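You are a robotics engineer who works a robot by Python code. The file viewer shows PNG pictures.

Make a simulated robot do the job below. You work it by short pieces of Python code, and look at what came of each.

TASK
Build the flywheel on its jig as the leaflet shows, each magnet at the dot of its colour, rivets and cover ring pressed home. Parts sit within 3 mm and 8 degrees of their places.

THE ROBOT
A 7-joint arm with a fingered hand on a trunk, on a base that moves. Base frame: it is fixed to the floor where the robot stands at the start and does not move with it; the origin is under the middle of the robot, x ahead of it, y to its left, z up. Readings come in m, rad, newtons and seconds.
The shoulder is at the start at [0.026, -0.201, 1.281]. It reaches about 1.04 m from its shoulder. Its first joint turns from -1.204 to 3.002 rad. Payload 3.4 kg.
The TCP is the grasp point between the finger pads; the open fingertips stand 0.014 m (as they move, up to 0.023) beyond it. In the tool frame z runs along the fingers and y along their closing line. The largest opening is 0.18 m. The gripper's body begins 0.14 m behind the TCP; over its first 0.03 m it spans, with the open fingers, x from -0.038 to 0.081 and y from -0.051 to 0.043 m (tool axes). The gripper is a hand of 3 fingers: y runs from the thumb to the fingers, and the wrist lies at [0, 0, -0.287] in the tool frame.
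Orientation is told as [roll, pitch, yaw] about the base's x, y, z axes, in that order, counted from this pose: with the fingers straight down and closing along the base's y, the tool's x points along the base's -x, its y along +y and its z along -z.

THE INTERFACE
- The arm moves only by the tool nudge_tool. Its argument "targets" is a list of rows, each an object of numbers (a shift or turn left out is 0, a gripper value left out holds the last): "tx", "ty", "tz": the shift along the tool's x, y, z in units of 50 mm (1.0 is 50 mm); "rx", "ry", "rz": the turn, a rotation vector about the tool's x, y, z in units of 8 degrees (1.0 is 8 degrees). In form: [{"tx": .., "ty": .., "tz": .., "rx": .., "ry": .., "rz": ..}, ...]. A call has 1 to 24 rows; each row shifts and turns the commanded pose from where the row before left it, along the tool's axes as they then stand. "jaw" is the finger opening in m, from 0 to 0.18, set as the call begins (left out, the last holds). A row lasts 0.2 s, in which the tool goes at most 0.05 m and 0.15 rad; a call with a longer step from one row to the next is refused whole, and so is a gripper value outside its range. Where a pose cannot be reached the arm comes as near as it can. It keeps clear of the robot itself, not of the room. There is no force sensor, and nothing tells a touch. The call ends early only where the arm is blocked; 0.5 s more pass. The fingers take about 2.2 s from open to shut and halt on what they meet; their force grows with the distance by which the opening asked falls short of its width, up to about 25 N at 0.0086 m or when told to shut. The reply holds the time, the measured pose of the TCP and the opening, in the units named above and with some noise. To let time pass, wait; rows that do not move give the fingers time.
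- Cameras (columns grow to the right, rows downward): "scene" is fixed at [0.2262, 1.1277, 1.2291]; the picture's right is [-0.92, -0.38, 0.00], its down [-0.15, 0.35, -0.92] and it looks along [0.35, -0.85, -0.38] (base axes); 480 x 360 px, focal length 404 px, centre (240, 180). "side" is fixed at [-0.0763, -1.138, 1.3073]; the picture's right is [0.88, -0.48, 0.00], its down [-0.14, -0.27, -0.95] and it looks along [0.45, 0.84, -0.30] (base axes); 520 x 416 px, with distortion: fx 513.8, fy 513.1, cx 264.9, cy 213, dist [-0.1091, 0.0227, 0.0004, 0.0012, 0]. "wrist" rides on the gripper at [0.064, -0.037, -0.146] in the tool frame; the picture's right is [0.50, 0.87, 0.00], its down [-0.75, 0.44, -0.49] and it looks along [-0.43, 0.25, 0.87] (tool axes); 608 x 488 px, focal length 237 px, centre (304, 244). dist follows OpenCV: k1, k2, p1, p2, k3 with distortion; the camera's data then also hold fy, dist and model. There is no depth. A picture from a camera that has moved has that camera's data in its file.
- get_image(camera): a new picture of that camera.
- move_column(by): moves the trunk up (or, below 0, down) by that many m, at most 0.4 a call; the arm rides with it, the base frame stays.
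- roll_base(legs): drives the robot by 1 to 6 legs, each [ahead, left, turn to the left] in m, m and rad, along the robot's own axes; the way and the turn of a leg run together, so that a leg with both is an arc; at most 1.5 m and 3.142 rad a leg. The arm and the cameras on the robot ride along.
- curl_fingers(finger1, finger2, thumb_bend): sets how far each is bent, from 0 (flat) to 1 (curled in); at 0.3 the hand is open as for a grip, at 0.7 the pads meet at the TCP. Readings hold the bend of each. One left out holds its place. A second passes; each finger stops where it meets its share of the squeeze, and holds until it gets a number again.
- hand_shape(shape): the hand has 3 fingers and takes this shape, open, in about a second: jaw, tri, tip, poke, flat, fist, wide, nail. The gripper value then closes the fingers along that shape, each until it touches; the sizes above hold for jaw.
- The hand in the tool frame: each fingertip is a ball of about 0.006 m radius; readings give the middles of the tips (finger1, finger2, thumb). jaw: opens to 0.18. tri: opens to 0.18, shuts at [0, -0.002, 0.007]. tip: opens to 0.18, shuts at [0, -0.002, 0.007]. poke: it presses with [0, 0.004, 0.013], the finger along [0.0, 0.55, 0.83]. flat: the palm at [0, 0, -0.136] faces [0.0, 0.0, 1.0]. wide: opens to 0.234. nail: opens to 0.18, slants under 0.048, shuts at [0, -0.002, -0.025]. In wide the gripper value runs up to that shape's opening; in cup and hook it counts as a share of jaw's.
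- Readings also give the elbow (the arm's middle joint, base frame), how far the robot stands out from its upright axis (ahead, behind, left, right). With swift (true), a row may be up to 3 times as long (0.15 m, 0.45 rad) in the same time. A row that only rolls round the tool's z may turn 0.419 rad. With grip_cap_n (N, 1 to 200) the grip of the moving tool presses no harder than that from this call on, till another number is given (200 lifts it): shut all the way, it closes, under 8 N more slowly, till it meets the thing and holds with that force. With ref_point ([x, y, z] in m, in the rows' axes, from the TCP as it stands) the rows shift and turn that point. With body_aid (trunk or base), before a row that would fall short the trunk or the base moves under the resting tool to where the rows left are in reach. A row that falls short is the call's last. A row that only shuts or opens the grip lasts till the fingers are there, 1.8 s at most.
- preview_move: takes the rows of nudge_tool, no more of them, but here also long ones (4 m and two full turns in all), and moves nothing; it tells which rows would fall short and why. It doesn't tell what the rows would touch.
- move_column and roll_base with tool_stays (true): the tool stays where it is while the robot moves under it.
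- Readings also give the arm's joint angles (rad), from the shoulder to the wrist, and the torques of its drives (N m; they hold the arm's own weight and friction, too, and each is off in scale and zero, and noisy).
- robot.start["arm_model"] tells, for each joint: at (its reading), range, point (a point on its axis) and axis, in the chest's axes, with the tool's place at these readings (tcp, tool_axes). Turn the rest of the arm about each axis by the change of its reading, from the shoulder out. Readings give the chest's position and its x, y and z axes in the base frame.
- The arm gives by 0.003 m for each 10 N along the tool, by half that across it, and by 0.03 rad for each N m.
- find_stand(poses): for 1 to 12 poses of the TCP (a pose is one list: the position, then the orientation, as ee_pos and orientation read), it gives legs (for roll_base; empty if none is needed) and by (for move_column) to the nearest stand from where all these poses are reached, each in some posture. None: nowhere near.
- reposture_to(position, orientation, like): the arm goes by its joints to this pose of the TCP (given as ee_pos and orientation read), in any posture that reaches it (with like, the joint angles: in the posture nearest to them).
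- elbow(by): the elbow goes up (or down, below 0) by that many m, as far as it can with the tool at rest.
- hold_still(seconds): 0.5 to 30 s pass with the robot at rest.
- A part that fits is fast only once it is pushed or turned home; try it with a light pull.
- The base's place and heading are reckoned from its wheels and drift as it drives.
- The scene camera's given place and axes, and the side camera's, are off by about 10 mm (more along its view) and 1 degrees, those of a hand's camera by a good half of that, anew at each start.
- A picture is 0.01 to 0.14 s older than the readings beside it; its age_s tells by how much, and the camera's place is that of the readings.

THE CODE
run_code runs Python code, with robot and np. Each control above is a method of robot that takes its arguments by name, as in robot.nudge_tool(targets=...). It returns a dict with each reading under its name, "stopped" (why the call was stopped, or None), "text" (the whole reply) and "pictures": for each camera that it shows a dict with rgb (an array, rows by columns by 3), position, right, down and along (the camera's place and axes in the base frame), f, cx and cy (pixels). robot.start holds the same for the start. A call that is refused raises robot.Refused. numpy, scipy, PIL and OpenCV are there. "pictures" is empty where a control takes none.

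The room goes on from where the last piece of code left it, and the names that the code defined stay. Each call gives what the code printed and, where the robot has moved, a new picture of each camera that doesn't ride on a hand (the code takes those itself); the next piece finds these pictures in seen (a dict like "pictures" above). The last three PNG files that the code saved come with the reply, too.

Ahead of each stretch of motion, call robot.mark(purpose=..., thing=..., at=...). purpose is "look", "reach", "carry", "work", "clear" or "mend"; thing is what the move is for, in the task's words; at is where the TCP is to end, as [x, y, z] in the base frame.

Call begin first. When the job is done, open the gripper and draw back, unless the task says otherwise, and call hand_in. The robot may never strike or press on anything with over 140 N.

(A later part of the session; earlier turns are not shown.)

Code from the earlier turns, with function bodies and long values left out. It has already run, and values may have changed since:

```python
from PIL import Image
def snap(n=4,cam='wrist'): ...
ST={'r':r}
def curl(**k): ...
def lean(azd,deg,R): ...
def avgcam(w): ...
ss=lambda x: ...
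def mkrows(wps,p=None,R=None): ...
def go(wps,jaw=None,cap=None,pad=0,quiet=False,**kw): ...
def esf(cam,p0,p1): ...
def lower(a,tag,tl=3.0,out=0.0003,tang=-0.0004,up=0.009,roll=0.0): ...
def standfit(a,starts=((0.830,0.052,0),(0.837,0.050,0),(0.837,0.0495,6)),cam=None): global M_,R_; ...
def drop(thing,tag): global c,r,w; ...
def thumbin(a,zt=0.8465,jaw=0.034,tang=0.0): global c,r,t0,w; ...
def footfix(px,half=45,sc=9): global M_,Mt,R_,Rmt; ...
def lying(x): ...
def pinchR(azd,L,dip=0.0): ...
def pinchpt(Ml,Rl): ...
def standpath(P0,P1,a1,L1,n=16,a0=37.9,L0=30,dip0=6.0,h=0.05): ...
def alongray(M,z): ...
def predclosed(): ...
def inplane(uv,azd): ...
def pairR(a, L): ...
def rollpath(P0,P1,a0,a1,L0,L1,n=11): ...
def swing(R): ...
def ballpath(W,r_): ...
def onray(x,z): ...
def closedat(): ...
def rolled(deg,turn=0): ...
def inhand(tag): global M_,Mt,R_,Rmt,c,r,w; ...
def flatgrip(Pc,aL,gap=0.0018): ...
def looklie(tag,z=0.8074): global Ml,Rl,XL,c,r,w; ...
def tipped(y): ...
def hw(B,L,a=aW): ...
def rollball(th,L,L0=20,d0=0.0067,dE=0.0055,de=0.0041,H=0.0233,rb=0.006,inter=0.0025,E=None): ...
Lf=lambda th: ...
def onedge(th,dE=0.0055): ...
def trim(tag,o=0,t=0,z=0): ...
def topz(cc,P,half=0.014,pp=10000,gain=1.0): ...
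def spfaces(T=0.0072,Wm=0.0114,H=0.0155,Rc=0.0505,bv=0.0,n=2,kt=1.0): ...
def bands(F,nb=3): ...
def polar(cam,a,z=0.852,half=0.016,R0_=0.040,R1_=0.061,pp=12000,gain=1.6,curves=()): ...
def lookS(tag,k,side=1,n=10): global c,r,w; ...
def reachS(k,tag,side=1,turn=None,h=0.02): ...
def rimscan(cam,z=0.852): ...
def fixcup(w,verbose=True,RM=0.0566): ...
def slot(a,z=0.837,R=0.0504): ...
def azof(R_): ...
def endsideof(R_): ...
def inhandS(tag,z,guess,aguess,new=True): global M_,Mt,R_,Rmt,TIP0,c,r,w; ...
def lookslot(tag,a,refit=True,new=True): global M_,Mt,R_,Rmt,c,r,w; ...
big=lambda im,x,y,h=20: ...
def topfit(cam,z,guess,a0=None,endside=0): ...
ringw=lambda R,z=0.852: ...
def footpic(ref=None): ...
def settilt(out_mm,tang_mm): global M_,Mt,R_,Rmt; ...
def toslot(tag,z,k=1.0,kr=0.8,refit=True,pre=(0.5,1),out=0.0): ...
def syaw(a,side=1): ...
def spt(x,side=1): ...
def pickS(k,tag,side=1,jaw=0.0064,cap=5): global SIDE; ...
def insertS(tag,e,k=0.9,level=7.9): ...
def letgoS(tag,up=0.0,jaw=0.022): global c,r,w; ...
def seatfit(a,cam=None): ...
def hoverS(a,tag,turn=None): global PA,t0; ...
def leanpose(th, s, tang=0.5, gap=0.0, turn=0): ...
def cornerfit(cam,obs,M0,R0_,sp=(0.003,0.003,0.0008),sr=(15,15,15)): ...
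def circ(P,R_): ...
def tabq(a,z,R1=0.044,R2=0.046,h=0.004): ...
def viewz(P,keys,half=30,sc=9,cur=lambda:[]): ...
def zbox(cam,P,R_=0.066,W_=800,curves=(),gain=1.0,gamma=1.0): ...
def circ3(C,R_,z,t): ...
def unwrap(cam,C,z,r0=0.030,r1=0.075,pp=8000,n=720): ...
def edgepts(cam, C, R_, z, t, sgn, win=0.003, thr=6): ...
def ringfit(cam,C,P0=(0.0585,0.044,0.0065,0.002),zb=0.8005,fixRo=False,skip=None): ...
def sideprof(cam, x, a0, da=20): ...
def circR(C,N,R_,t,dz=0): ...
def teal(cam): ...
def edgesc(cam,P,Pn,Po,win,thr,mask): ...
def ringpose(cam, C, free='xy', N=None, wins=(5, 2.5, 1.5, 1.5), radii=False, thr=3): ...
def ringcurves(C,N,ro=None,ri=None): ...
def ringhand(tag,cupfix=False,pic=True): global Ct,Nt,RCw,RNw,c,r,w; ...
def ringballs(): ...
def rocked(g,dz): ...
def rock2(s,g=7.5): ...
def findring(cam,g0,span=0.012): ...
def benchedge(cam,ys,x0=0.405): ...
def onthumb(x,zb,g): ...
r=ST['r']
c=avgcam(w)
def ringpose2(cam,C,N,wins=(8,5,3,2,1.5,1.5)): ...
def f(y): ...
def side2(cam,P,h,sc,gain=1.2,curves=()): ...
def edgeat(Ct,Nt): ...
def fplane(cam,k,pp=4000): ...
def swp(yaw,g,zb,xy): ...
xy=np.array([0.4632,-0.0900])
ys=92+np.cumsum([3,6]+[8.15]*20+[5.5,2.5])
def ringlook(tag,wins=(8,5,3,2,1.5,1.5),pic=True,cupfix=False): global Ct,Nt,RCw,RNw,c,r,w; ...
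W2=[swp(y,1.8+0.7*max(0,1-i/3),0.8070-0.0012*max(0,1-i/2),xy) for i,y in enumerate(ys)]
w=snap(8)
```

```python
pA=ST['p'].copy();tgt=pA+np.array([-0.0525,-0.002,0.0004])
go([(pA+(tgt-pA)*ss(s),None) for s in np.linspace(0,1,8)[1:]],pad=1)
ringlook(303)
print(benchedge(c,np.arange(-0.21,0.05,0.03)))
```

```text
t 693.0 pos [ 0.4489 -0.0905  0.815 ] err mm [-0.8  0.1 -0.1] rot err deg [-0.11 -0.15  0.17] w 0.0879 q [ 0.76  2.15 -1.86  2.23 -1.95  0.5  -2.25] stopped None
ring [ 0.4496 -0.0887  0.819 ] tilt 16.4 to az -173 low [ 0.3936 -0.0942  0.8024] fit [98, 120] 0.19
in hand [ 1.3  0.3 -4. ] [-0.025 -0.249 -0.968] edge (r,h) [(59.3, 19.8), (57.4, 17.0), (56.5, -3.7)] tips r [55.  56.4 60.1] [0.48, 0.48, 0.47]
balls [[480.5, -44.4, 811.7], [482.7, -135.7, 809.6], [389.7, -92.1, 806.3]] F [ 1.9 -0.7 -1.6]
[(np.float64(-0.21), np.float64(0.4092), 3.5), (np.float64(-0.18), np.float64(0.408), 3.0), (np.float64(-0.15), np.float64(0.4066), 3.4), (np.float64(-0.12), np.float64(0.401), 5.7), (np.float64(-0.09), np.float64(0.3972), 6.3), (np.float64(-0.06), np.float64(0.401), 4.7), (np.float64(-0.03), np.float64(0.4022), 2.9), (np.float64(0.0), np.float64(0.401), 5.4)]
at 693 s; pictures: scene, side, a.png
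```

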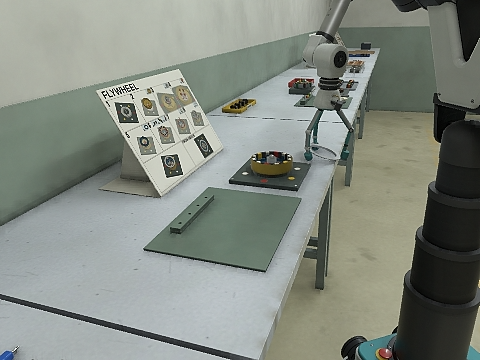

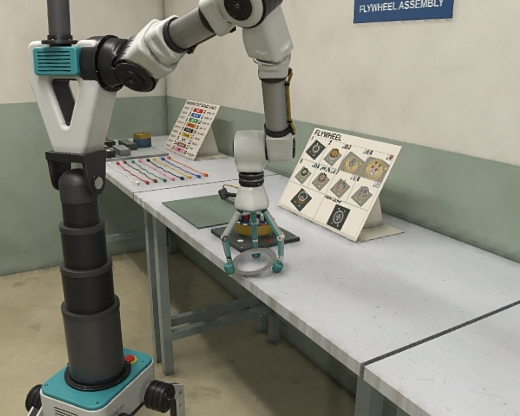

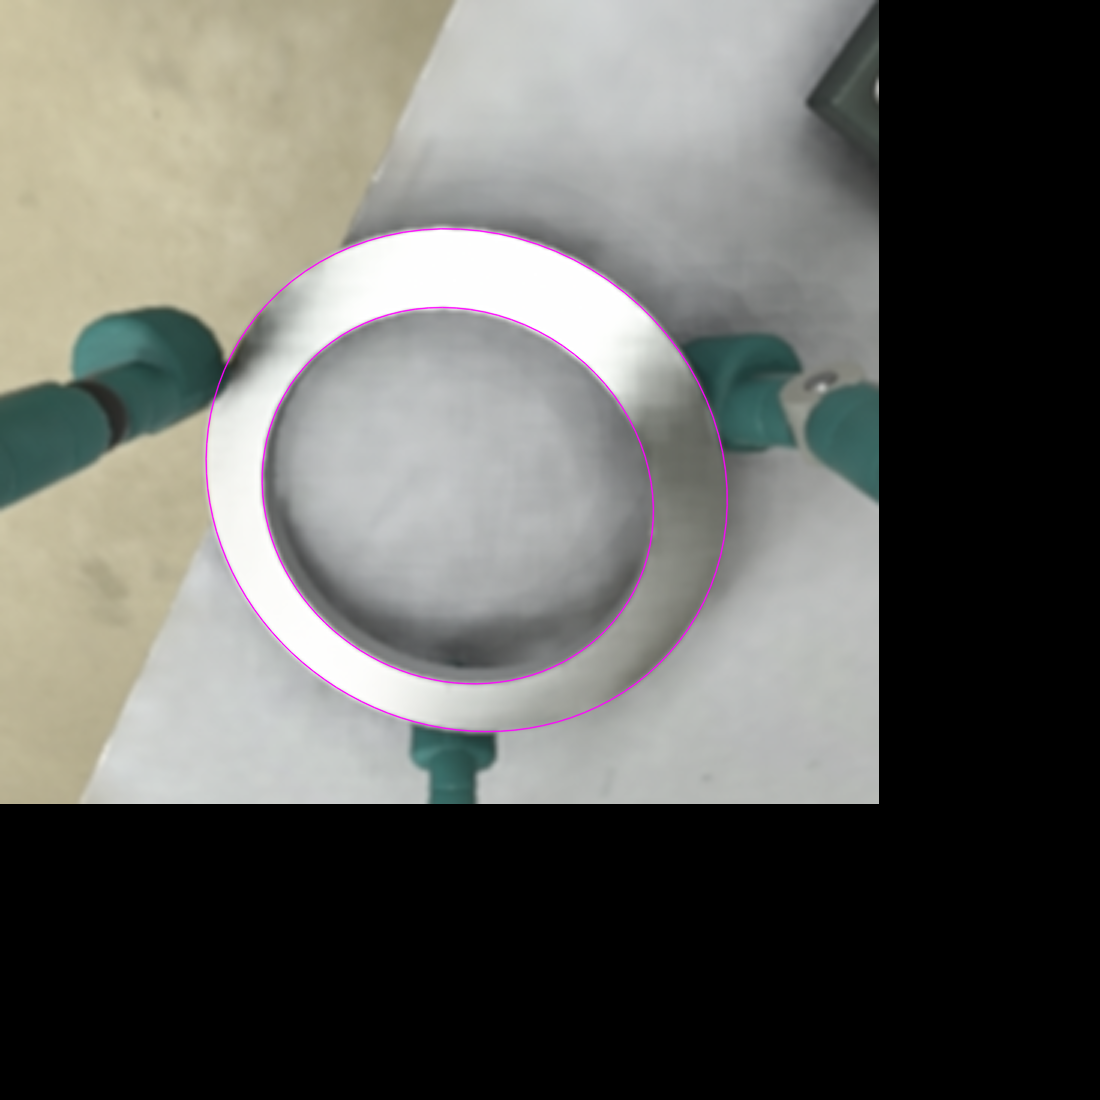

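```python
curl(thumb_bend=0.448)
ringlook(304)
```

```text
t 694.4 pos [ 0.4485 -0.0904  0.8151] err mm [-1.2  0.2 -0. ] rot err deg [-0.11 -0.15  0.17] w 0.0941 q [ 0.76  2.15 -1.86  2.23 -1.96  0.5  -2.24] stopped None
tips [[0.046, 0.0313, 0.0054], [-0.0463, 0.0302, 0.0064], [-0.0002, -0.0678, 0.0073]] [0.48, 0.48, 0.44]
ring [ 0.4451 -0.0875  0.8169] tilt 13.1 to az -168 low [ 0.3894 -0.1004  0.8036] fit [99, 120] 0.2
in hand [ 2.5 -3.9 -2. ] [-0.042 -0.19  -0.981] edge (r,h) [(58.2, 17.4), (54.4, 12.9), (61.5, -2.2)] tips r [55.6 55.3 67.8] [0.48, 0.48, 0.44]
balls [[478.9, -42.7, 810.7], [481.2, -135.0, 809.7], [381.7, -92.6, 805.4]] F [ 2.1 -0.5 -1.2]
at 694 s; pictures: scene, side, a.png
```

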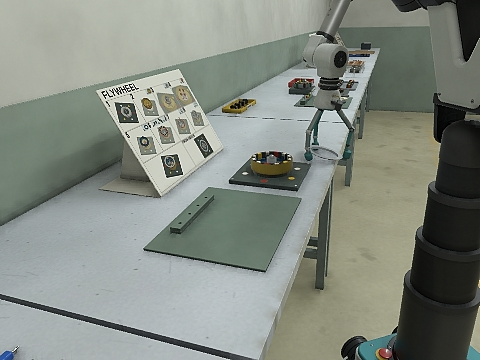

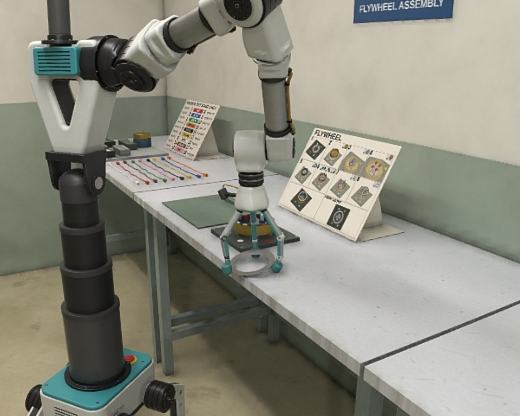

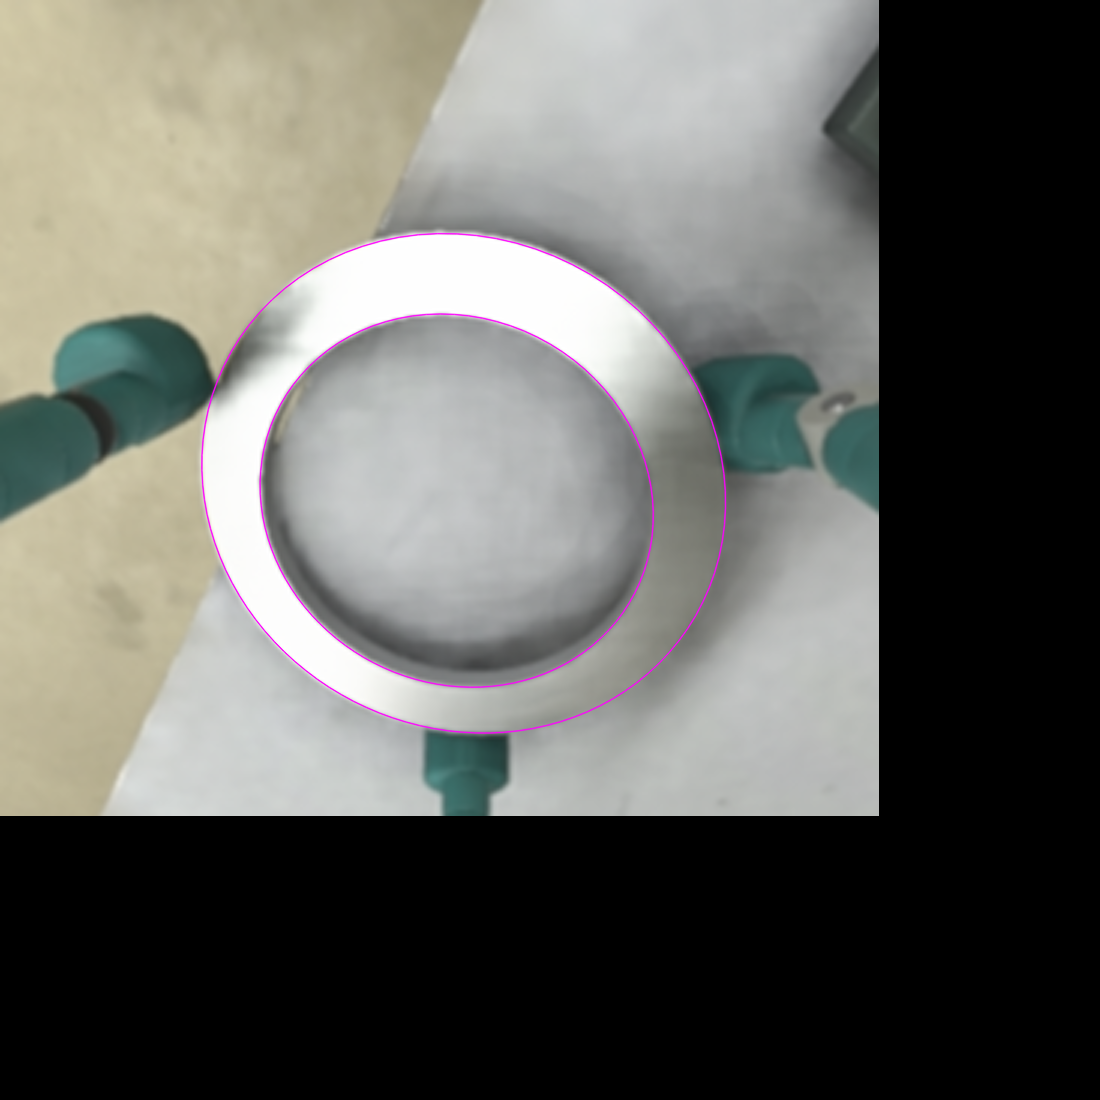

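```python
pA=ST['p'].copy();RA=ST['R'].copy();piv=pA+(np.array([0.479,-0.089,0.822])-c['tcp'])
def tipd(g):
    Rq=lean(182,g,RA);return (piv+(Rq@RA.T)@(pA-piv),Rq)
W=[tipd(g) for g in (1.2,3,5.5,8.5,10.5,11.3)]
print((ballpath(W,0.060)*1000).round(0).reshape(-1,9))
robot.mark(purpose='reach',thing='cover ring',at=list(W[-1][0]))
go(W,pad=1)
Nt=np.array([-0.04,0,-1.]);Ct=np.array([0.0025,-0.004,-0.009])
ringlook(305,wins=(12,8,5,3,2,1.5,1.5))
```

```text
[[ 478.  -38.  809.  482. -142.  809.  390.  -93.  804.]
 [ 479.  -38.  809.  482. -141.  809.  391.  -93.  802.]
 [ 479.  -38.  809.  483. -141.  809.  392.  -93.  798.]
 [ 480.  -38.  809.  484. -141.  809.  393.  -93.  793.]
 [ 480.  -38.  809.  484. -141.  809.  394.  -93.  790.]
 [ 481.  -38.  809.  484. -141.  809.  395.  -93.  789.]]
t 696.4 pos [ 0.4498 -0.0903  0.8094] err mm [-1.8  0.3 -0. ] rot err deg [ 0.29 -0.12  0.17] w 0.0958 q [ 1.02  2.26 -2.08  2.34 -2.41  0.53 -1.98] stopped None
ring [ 0.4439 -0.0884  0.8156] tilt 11.8 to az -175 low [ 0.3867 -0.094   0.8035] fit [96, 120] 0.1
in hand [ 2.2 -4.4 -8.2] [-0.006  0.025 -1.   ] edge (r,h) [(58.2, 14.6), (54.5, 14.1), (63.1, 16.7)] tips r [57.3 55.3 66.5] [0.48, 0.49, 0.43]
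balls [[483.6, -43.4, 810.4], [482.7, -135.5, 809.1], [387.2, -92.6, 785.8]] F [ 2.4 -1.5  4.4]
at 696 s; pictures: scene, side, a.png
```

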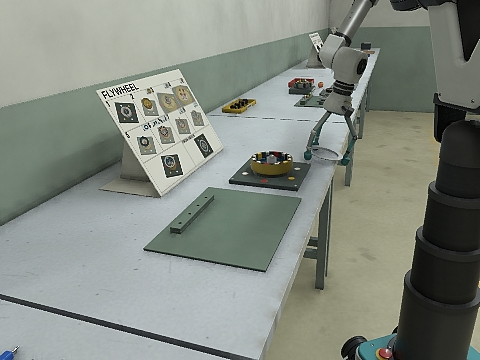

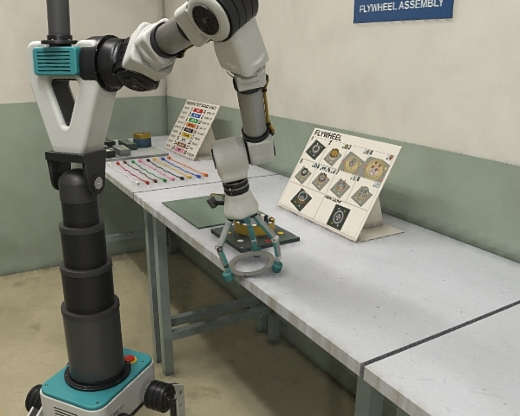

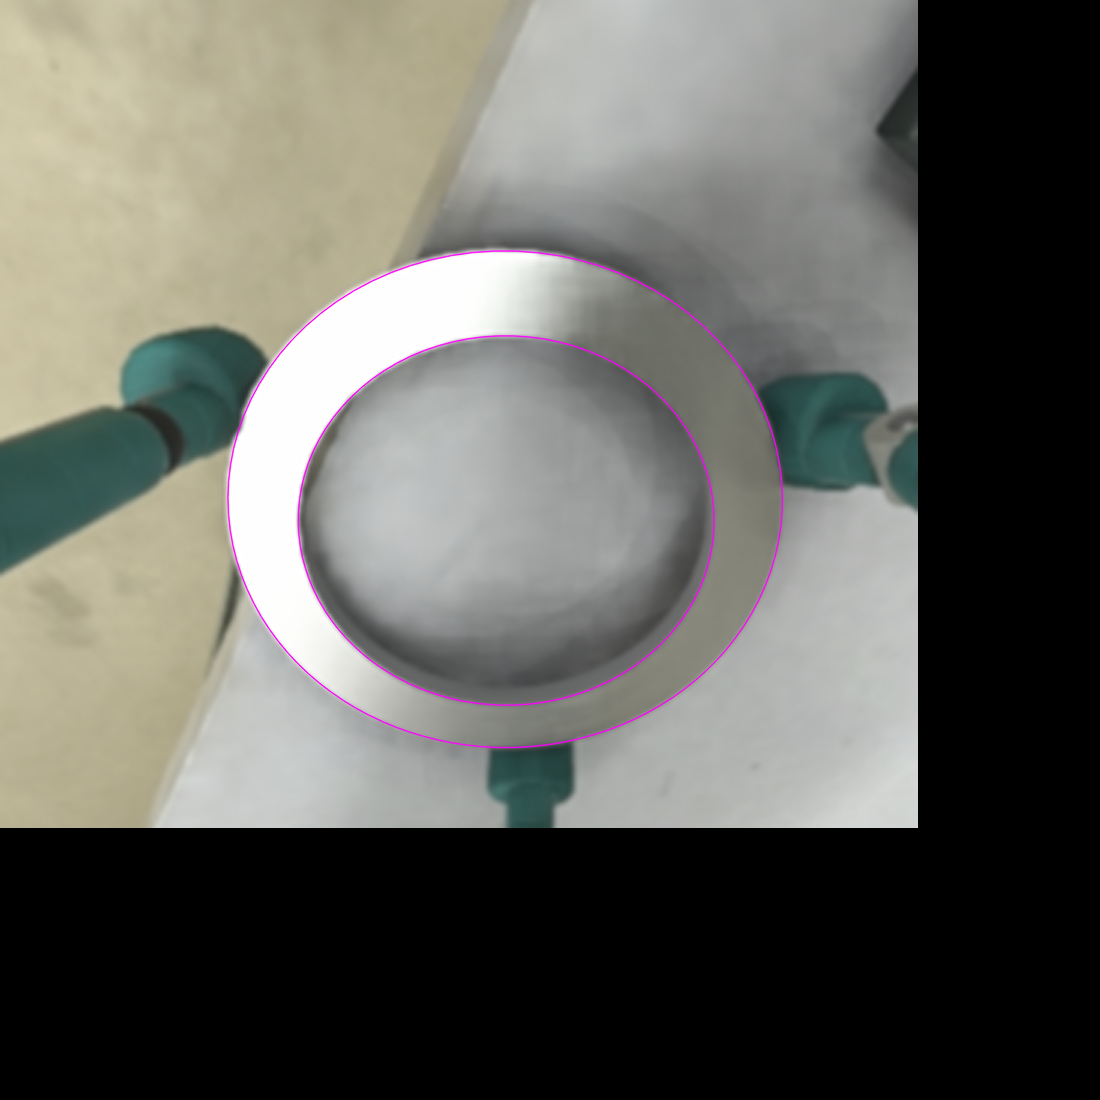

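```python
curl(thumb_bend=0.466)
ringlook(306)
```

```text
t 697.8 pos [ 0.4499 -0.0903  0.8093] err mm [-1.7  0.3 -0.1] rot err deg [ 0.29 -0.18  0.17] w 0.0862 q [ 1.02  2.26 -2.08  2.34 -2.41  0.53 -1.98] stopped None
tips [[0.0453, 0.027, 0.005], [-0.0458, 0.0307, 0.0061], [0.0002, -0.064, 0.0074]] [0.5, 0.49, 0.45]
ring [ 0.4442 -0.0894  0.8187] tilt 15.3 to az -160 low [ 0.3912 -0.1094  0.8032] fit [96, 120] 0.2
in hand [  1.3  -3.6 -11.3] [-0.077 -0.023 -0.997] edge (r,h) [(57.7, 22.9), (55.7, 15.3), (62.3, 16.9)] tips r [52.7 55.1 64. ] [0.5, 0.49, 0.45]
balls [[476.0, -44.1, 810.0], [483.2, -135.0, 809.4], [389.7, -92.3, 786.6]] F [ 2.3 -1.8  5. ]
at 698 s; pictures: scene, side, a.png
```

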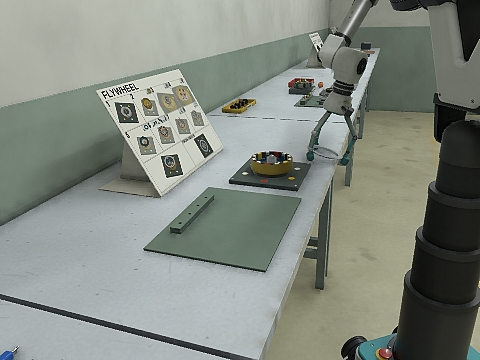

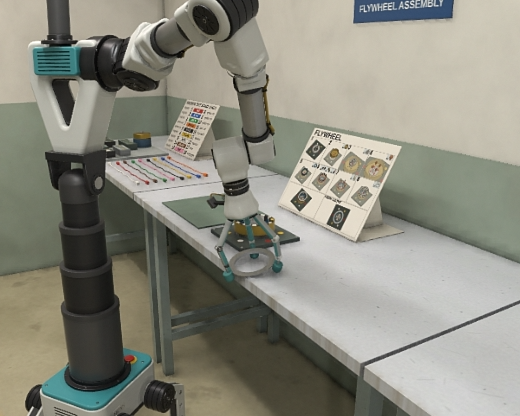

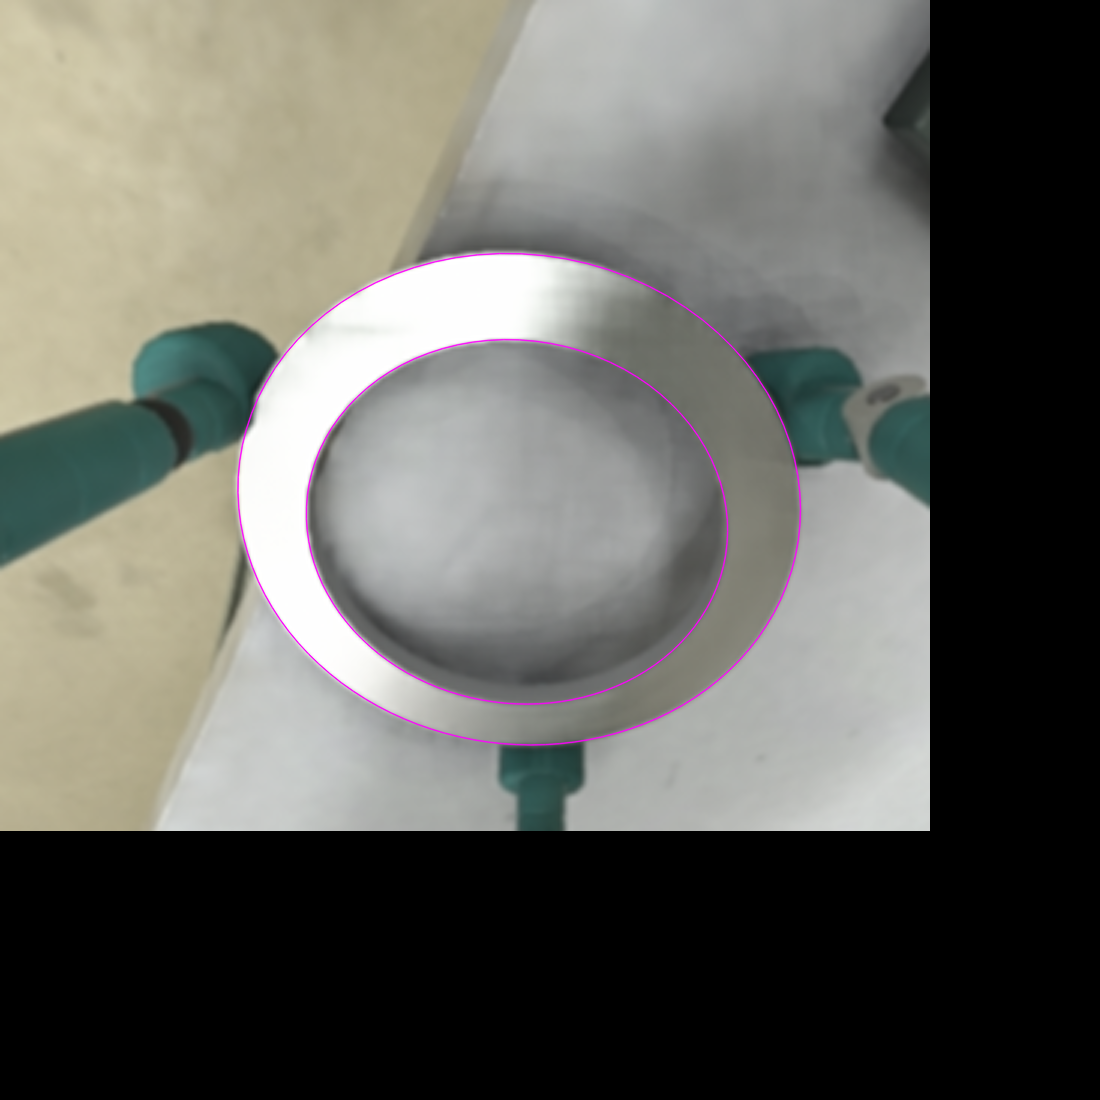

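```python
ST['r']=robot.hold_still(seconds=1.0);print(ST['r']['fingertips'],ST['r']['bend'])
ringlook(307)
```

```text
[[0.0441, 0.0243, 0.0049], [-0.0429, 0.0268, 0.0062], [-0.0001, -0.0643, 0.0064]] [0.51, 0.5, 0.45]
ring [ 0.4436 -0.0902  0.8201] tilt 17.2 to az -174 low [ 0.3878 -0.0957  0.8028] fit [94, 120] 0.2
in hand [  0.5  -3.8 -13. ] [-0.018 -0.067 -0.998] edge (r,h) [(57.1, 23.0), (56.3, 21.2), (62.4, 16.0)] tips r [50.4 50.6 64.3] [0.51, 0.5, 0.45]
balls [[473.4, -45.4, 809.4], [479.3, -132.2, 808.3], [389.2, -92.6, 787.4]] F [ 2.4 -1.5  2.6]
at 699 s; pictures: scene, side, a.png
```

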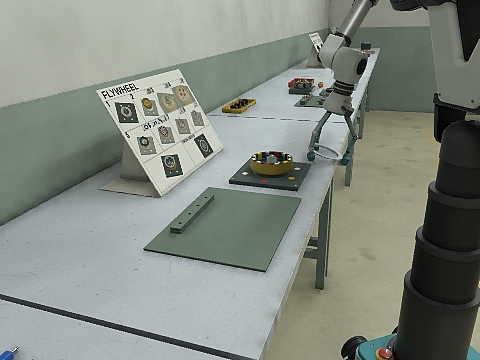

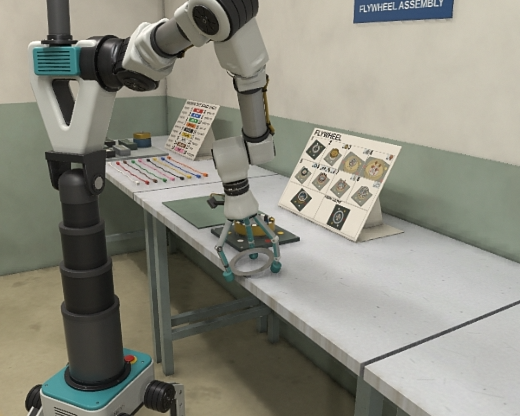

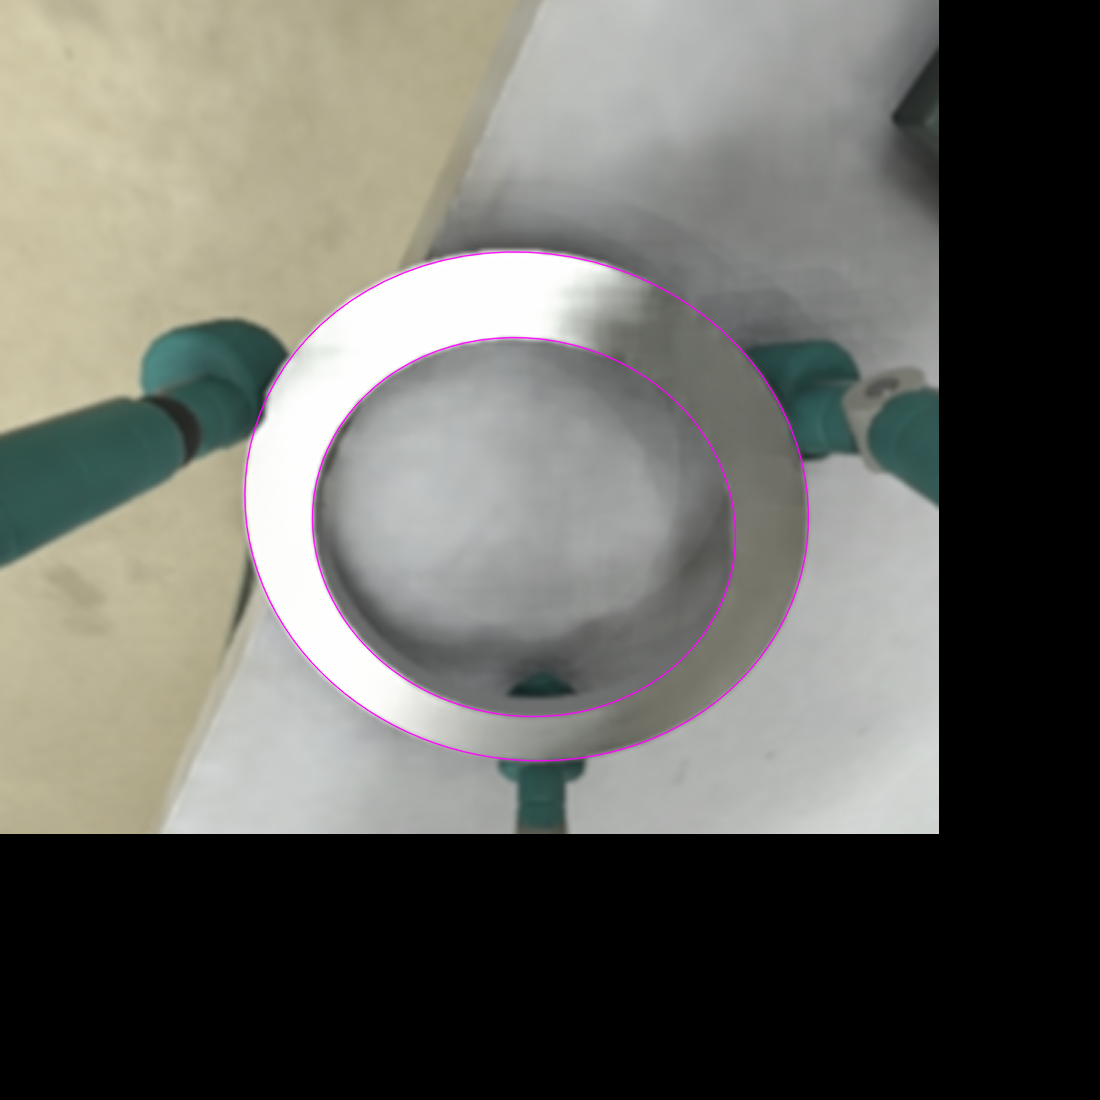

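```python
ST['r']=robot.hold_still(seconds=1.0);print(ST['r']['fingertips'],ST['r']['bend'])
ringlook(308)
```

```text
[[0.0403, 0.0234, 0.0069], [-0.0399, 0.0243, 0.0061], [0.0003, -0.0704, 0.0072]] [0.52, 0.52, 0.42]
ring [ 0.441  -0.0967  0.8125] tilt 22.4 to az -171 low [ 0.3876 -0.1059  0.7902] fit [56, 81] 0.45
in hand [-6.  -8.3 -6.1] [-0.039 -0.156 -0.987] edge (r,h) [(48.8, 20.2), (58.7, 17.3), (66.0, 4.2)] tips r [46.6 46.7 70.4] [0.52, 0.52, 0.42]
balls [[473.1, -49.2, 807.4], [476.8, -129.3, 807.9], [383.4, -92.4, 785.4]] F [ 2.1 -1.7  6.5]
at 700 s; pictures: scene, side, a.png
```

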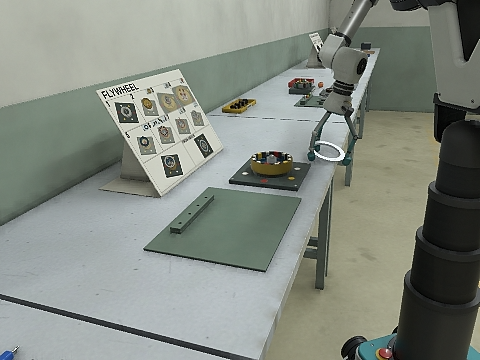

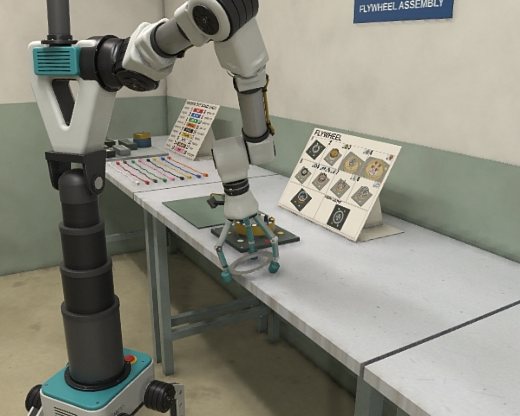

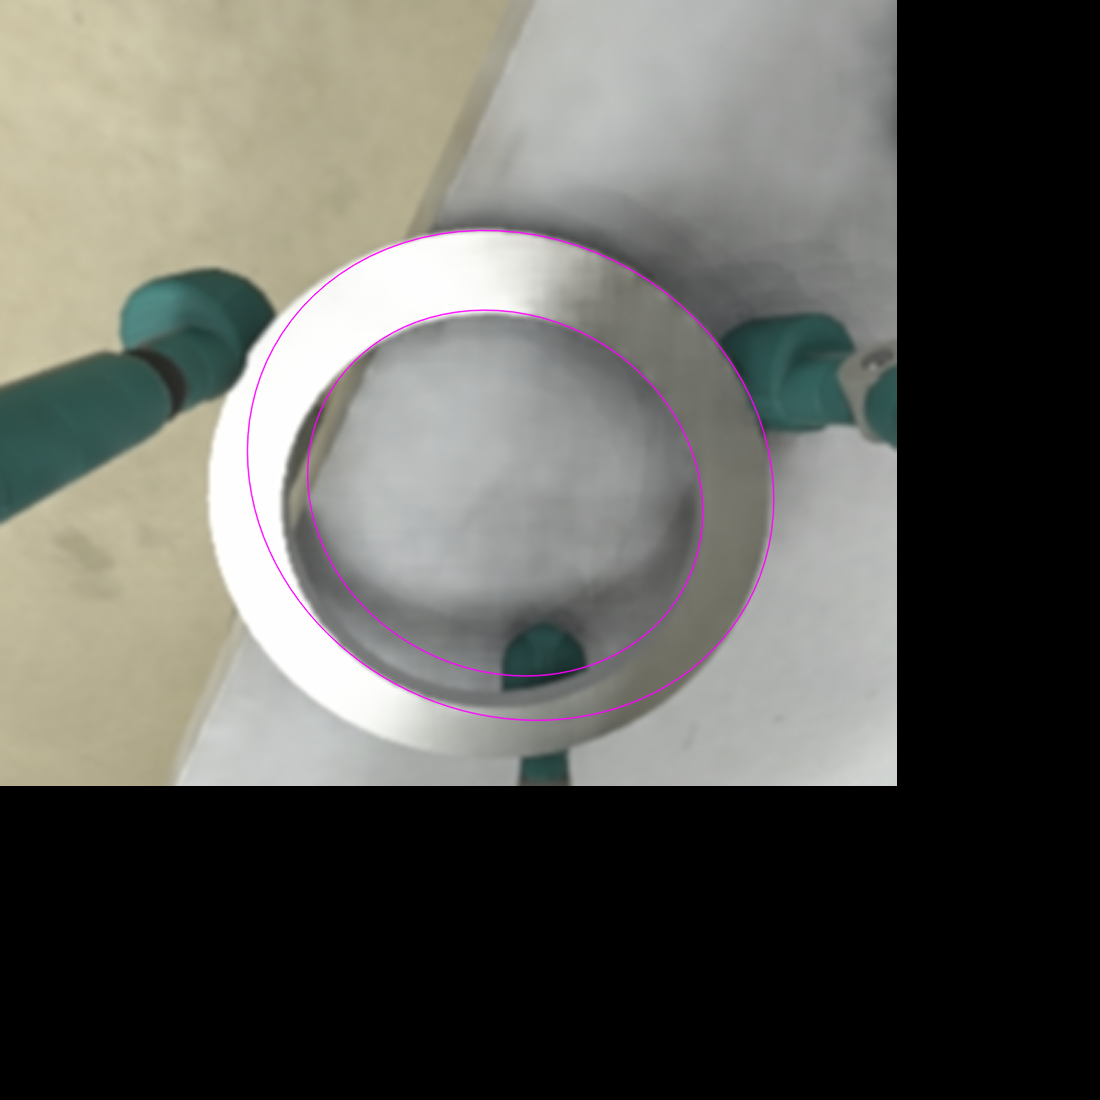

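```python
def ringsearch(cam,Ct0,Nt0,d=0.004,dn=0.06):
    best=None
    for dy in (-2*d,-d,0,d):
        for dz in (-d,0,d):
            for ny in (-dn,0,dn):
                N=Nt0+[0,ny,0];N=cam['Rt']@N/np.linalg.norm(N);o=ringpose2(cam,cam['tcp']+cam['Rt']@(Ct0+[0,dy,dz]),N,wins=(5,2.5,1.5));s_=sum(o[4])/(0.05+o[5])
                if best is None or s_>best[0]: best=(s_,o)
                if sum(o[4])>205 and o[5]<0.22: return o
    return best[1]
o=ringsearch(c,np.array([0.0005,-0.005,-0.013]),np.array([0,-0.06,-1.]));Ct=c['Rt'].T@(o[0]-c['tcp']);Nt=c['Rt'].T@o[1]
ringlook(308,wins=(2,1.5))
Image.fromarray(np.vstack([np.hstack([fplane(globals()[k],f_) for k in ('w305','w306','w307','w308')]) for f_ in (0,2)])).save('b.png')
```

```text
ring [ 0.4391 -0.0966  0.8179] tilt 18.1 to az 170 low [ 0.384  -0.0874  0.7996] fit [57, 96] 0.3
in hand [ -5.8  -9.  -11.7] [ 0.07  -0.079 -0.995] edge (r,h) [(49.0, 18.0), (57.9, 24.8), (67.2, 13.7)] tips r [46.6 46.7 70.4] [0.52, 0.52, 0.42]
balls [[473.1, -49.2, 807.4], [476.8, -129.3, 807.9], [383.4, -92.4, 785.4]] F [ 2.1 -1.7  6.5]
at 700 s; pictures: a.png, b.png
```

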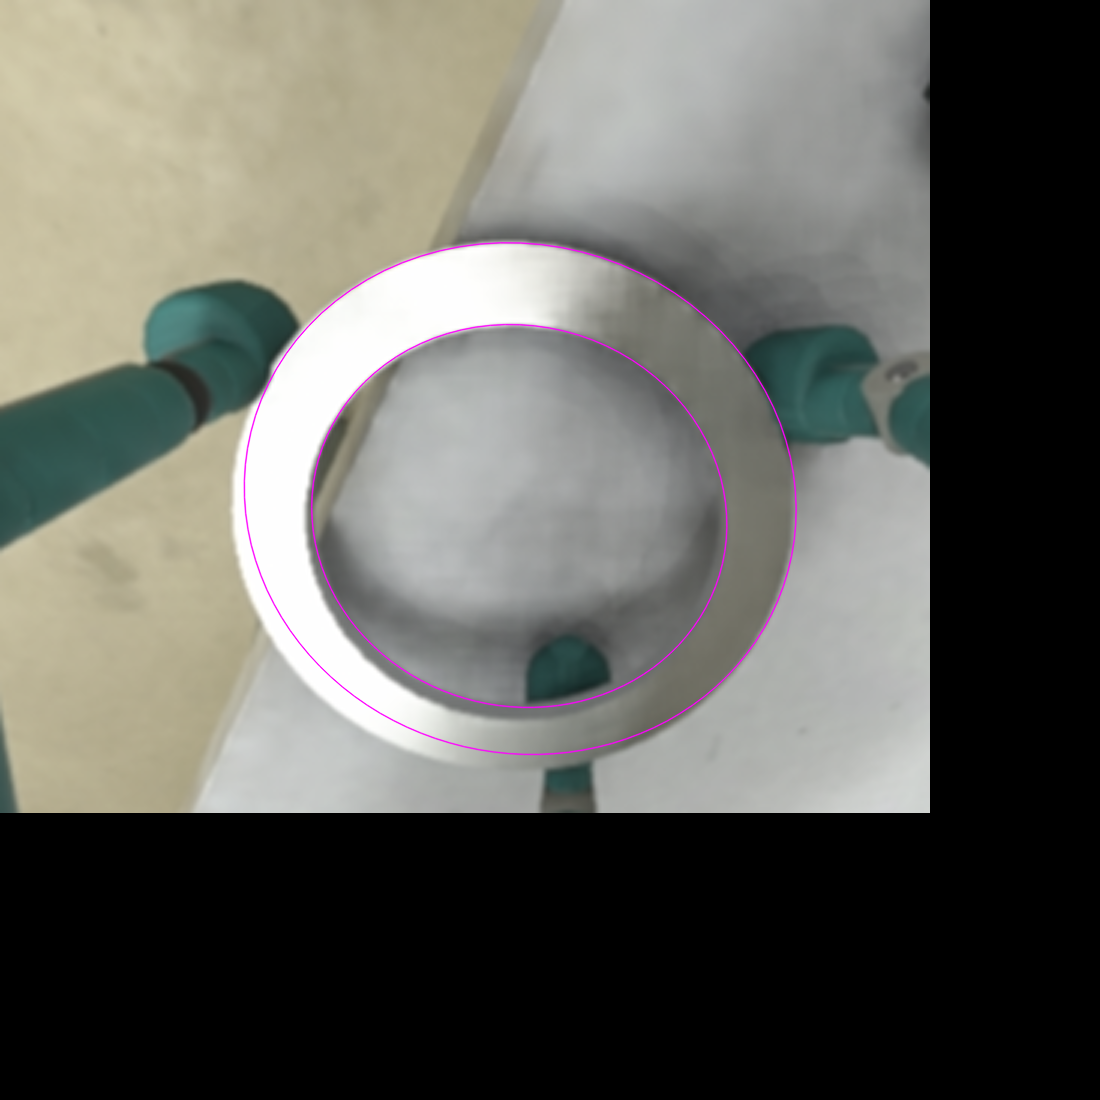

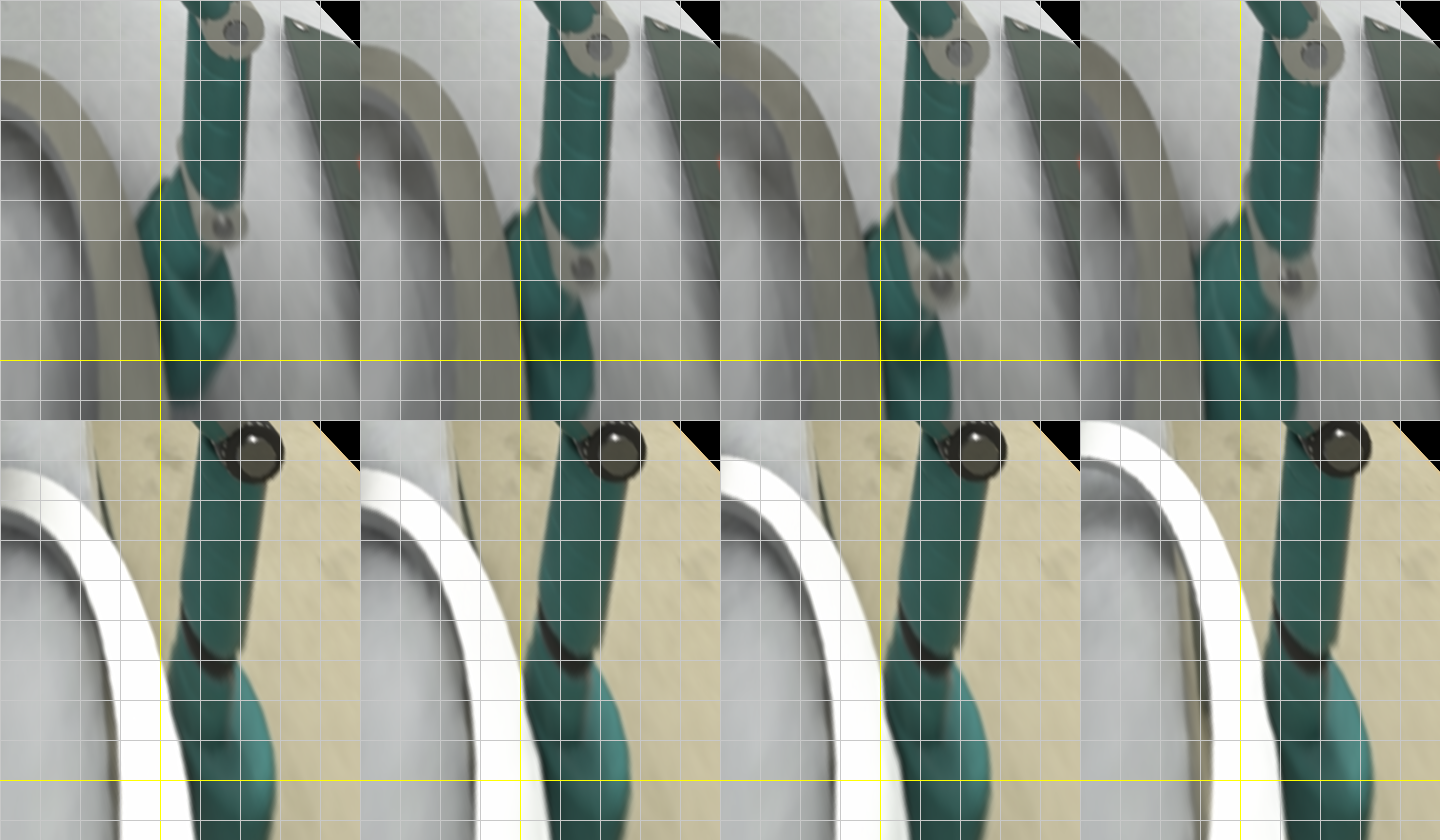

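```python
def ringsearch2(cam,Ct0,Nt0,n=40,sd=(0.003,0.003,0.004),sn=0.06,seed=0):
    rng=np.random.default_rng(seed);best=None
    for i in range(n):
        N=Nt0+np.r_[rng.normal(0,sn,2),0]*(i>0);N=cam['Rt']@N/np.linalg.norm(N);o=ringpose2(cam,cam['tcp']+cam['Rt']@(Ct0+rng.normal(0,sd)*(i>0)),N,wins=(6,3,1.5));s_=sum(o[4])/(0.1+o[5])
        if best is None or s_>best[0]: best=(s_,o)
        if sum(o[4])>205 and o[5]<0.22: return o
    return best[1]
o=ringsearch2(c,np.array([-0.006,-0.008,-0.015]),np.array([0.1,-0.06,-1.]));Ct=c['Rt'].T@(o[0]-c['tcp']);Nt=c['Rt'].T@o[1]
ringlook(308,wins=(2,1.5))
T=np.array(r['fingertips']);print('ball azimuth about the ring centre',np.degrees(np.arctan2(T[:,1]-Ct[1],T[:,0]-Ct[0])).round(0),(np.linalg.norm(T[:,:2]-Ct[:2],axis=1)*1000).round(1))
```

```text
ring [ 0.4387 -0.0963  0.82  ] tilt 17.7 to az 152 low [ 0.3895 -0.0697  0.8022] fit [99, 120] 0.19
in hand [ -5.5  -8.9 -14. ] [ 0.159 -0.037 -0.987] edge (r,h) [(48.9, 14.5), (57.5, 29.5), (67.2, 17.9)] tips r [46.6 46.7 70.4] [0.52, 0.52, 0.42]
balls [[473.1, -49.2, 807.4], [476.8, -129.3, 807.9], [383.4, -92.4, 785.4]] F [ 2.1 -1.7  6.5]
ball azimuth about the ring centre [ 35. 136. -85.] [56.  47.8 61.8]
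at 700 s; pictures: a.png
```

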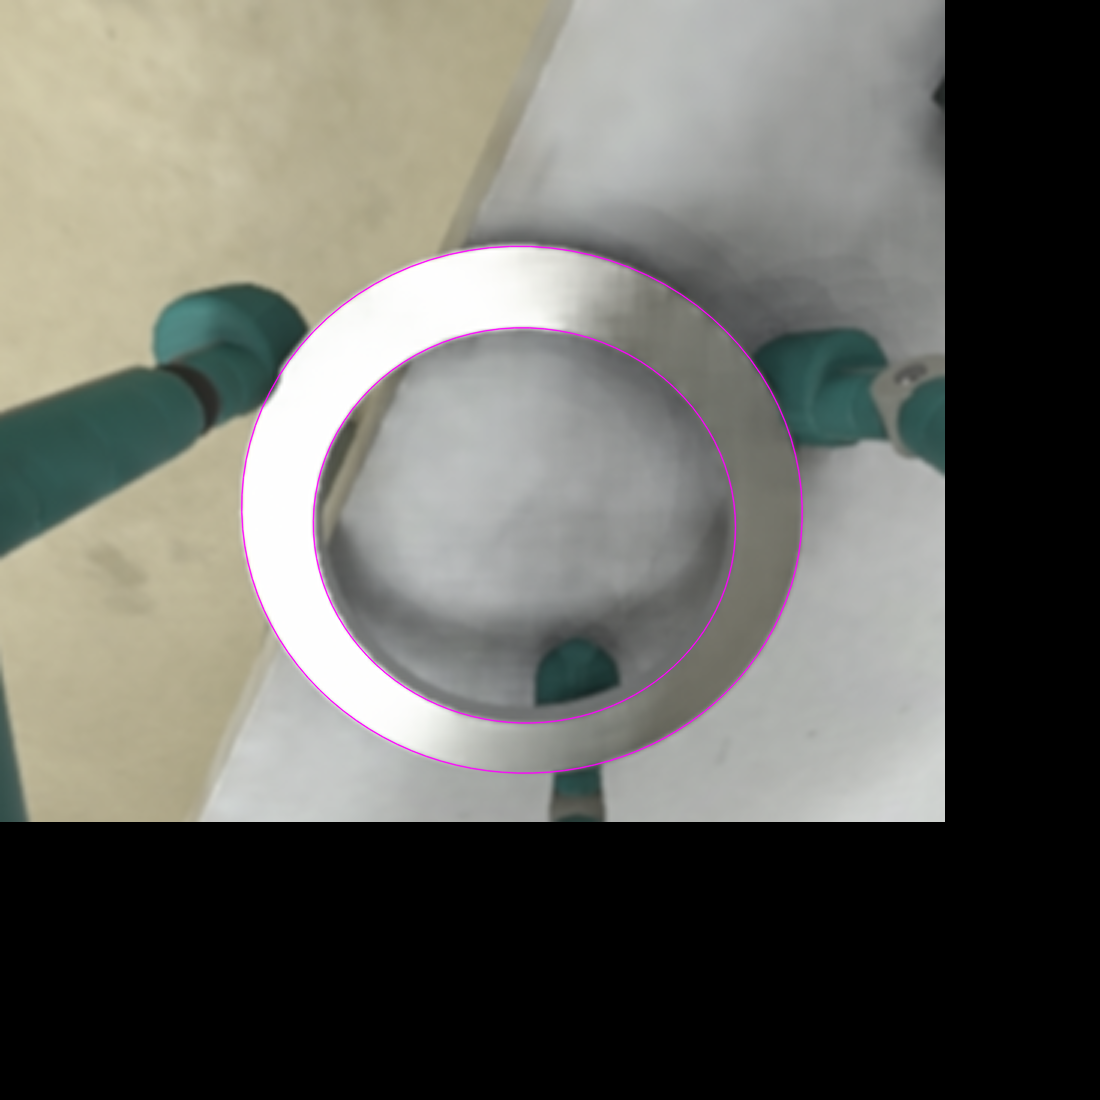

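```python
curl(finger1=0.505,finger2=0.49,thumb_bend=0.455)
def ringnow(tag,cupfix=False,n=30,sd=(0.003,0.003,0.004),pic=True):
    global w,r,c,Ct,Nt
    w=snap(10);c=fixcup(w,False) if cupfix else avgcam(w)
    o=ringsearch2(c,Ct,Nt,n=n,sd=sd);Ct=c['Rt'].T@(o[0]-c['tcp']);Nt=c['Rt'].T@o[1]
    ringlook(tag,wins=(2,1.5),cupfix=cupfix,pic=pic)
ringnow(309)
```

```text
t 701.2 pos [ 0.4499 -0.0903  0.8092] err mm [-1.7  0.3 -0.2] rot err deg [ 0.29 -0.12  0.22] w 0.0779 q [ 1.02  2.26 -2.08  2.34 -2.41  0.53 -1.98] stopped None
tips [[0.0403, 0.0234, 0.0069], [-0.0449, 0.0348, 0.0057], [-0.0005, -0.0595, 0.0066]] [0.52, 0.48, 0.47]
ring [ 0.4461 -0.1037  0.8202] tilt 22.5 to az 120 low [ 0.4176 -0.0576  0.7977] fit [61, 99] 0.2
in hand [-13.1  -1.8 -12.6] [ 0.344  0.037 -0.939] edge (r,h) [(43.0, 0.3), (66.6, 34.6), (59.0, 17.1)] tips r [46.6 56.8 59.5] [0.52, 0.48, 0.47]
balls [[473.1, -49.2, 807.2], [487.1, -133.9, 810.6], [393.9, -92.9, 788.3]] F [ 2.6 -1.2  2.9]
at 701 s; pictures: scene, side, a.png
```

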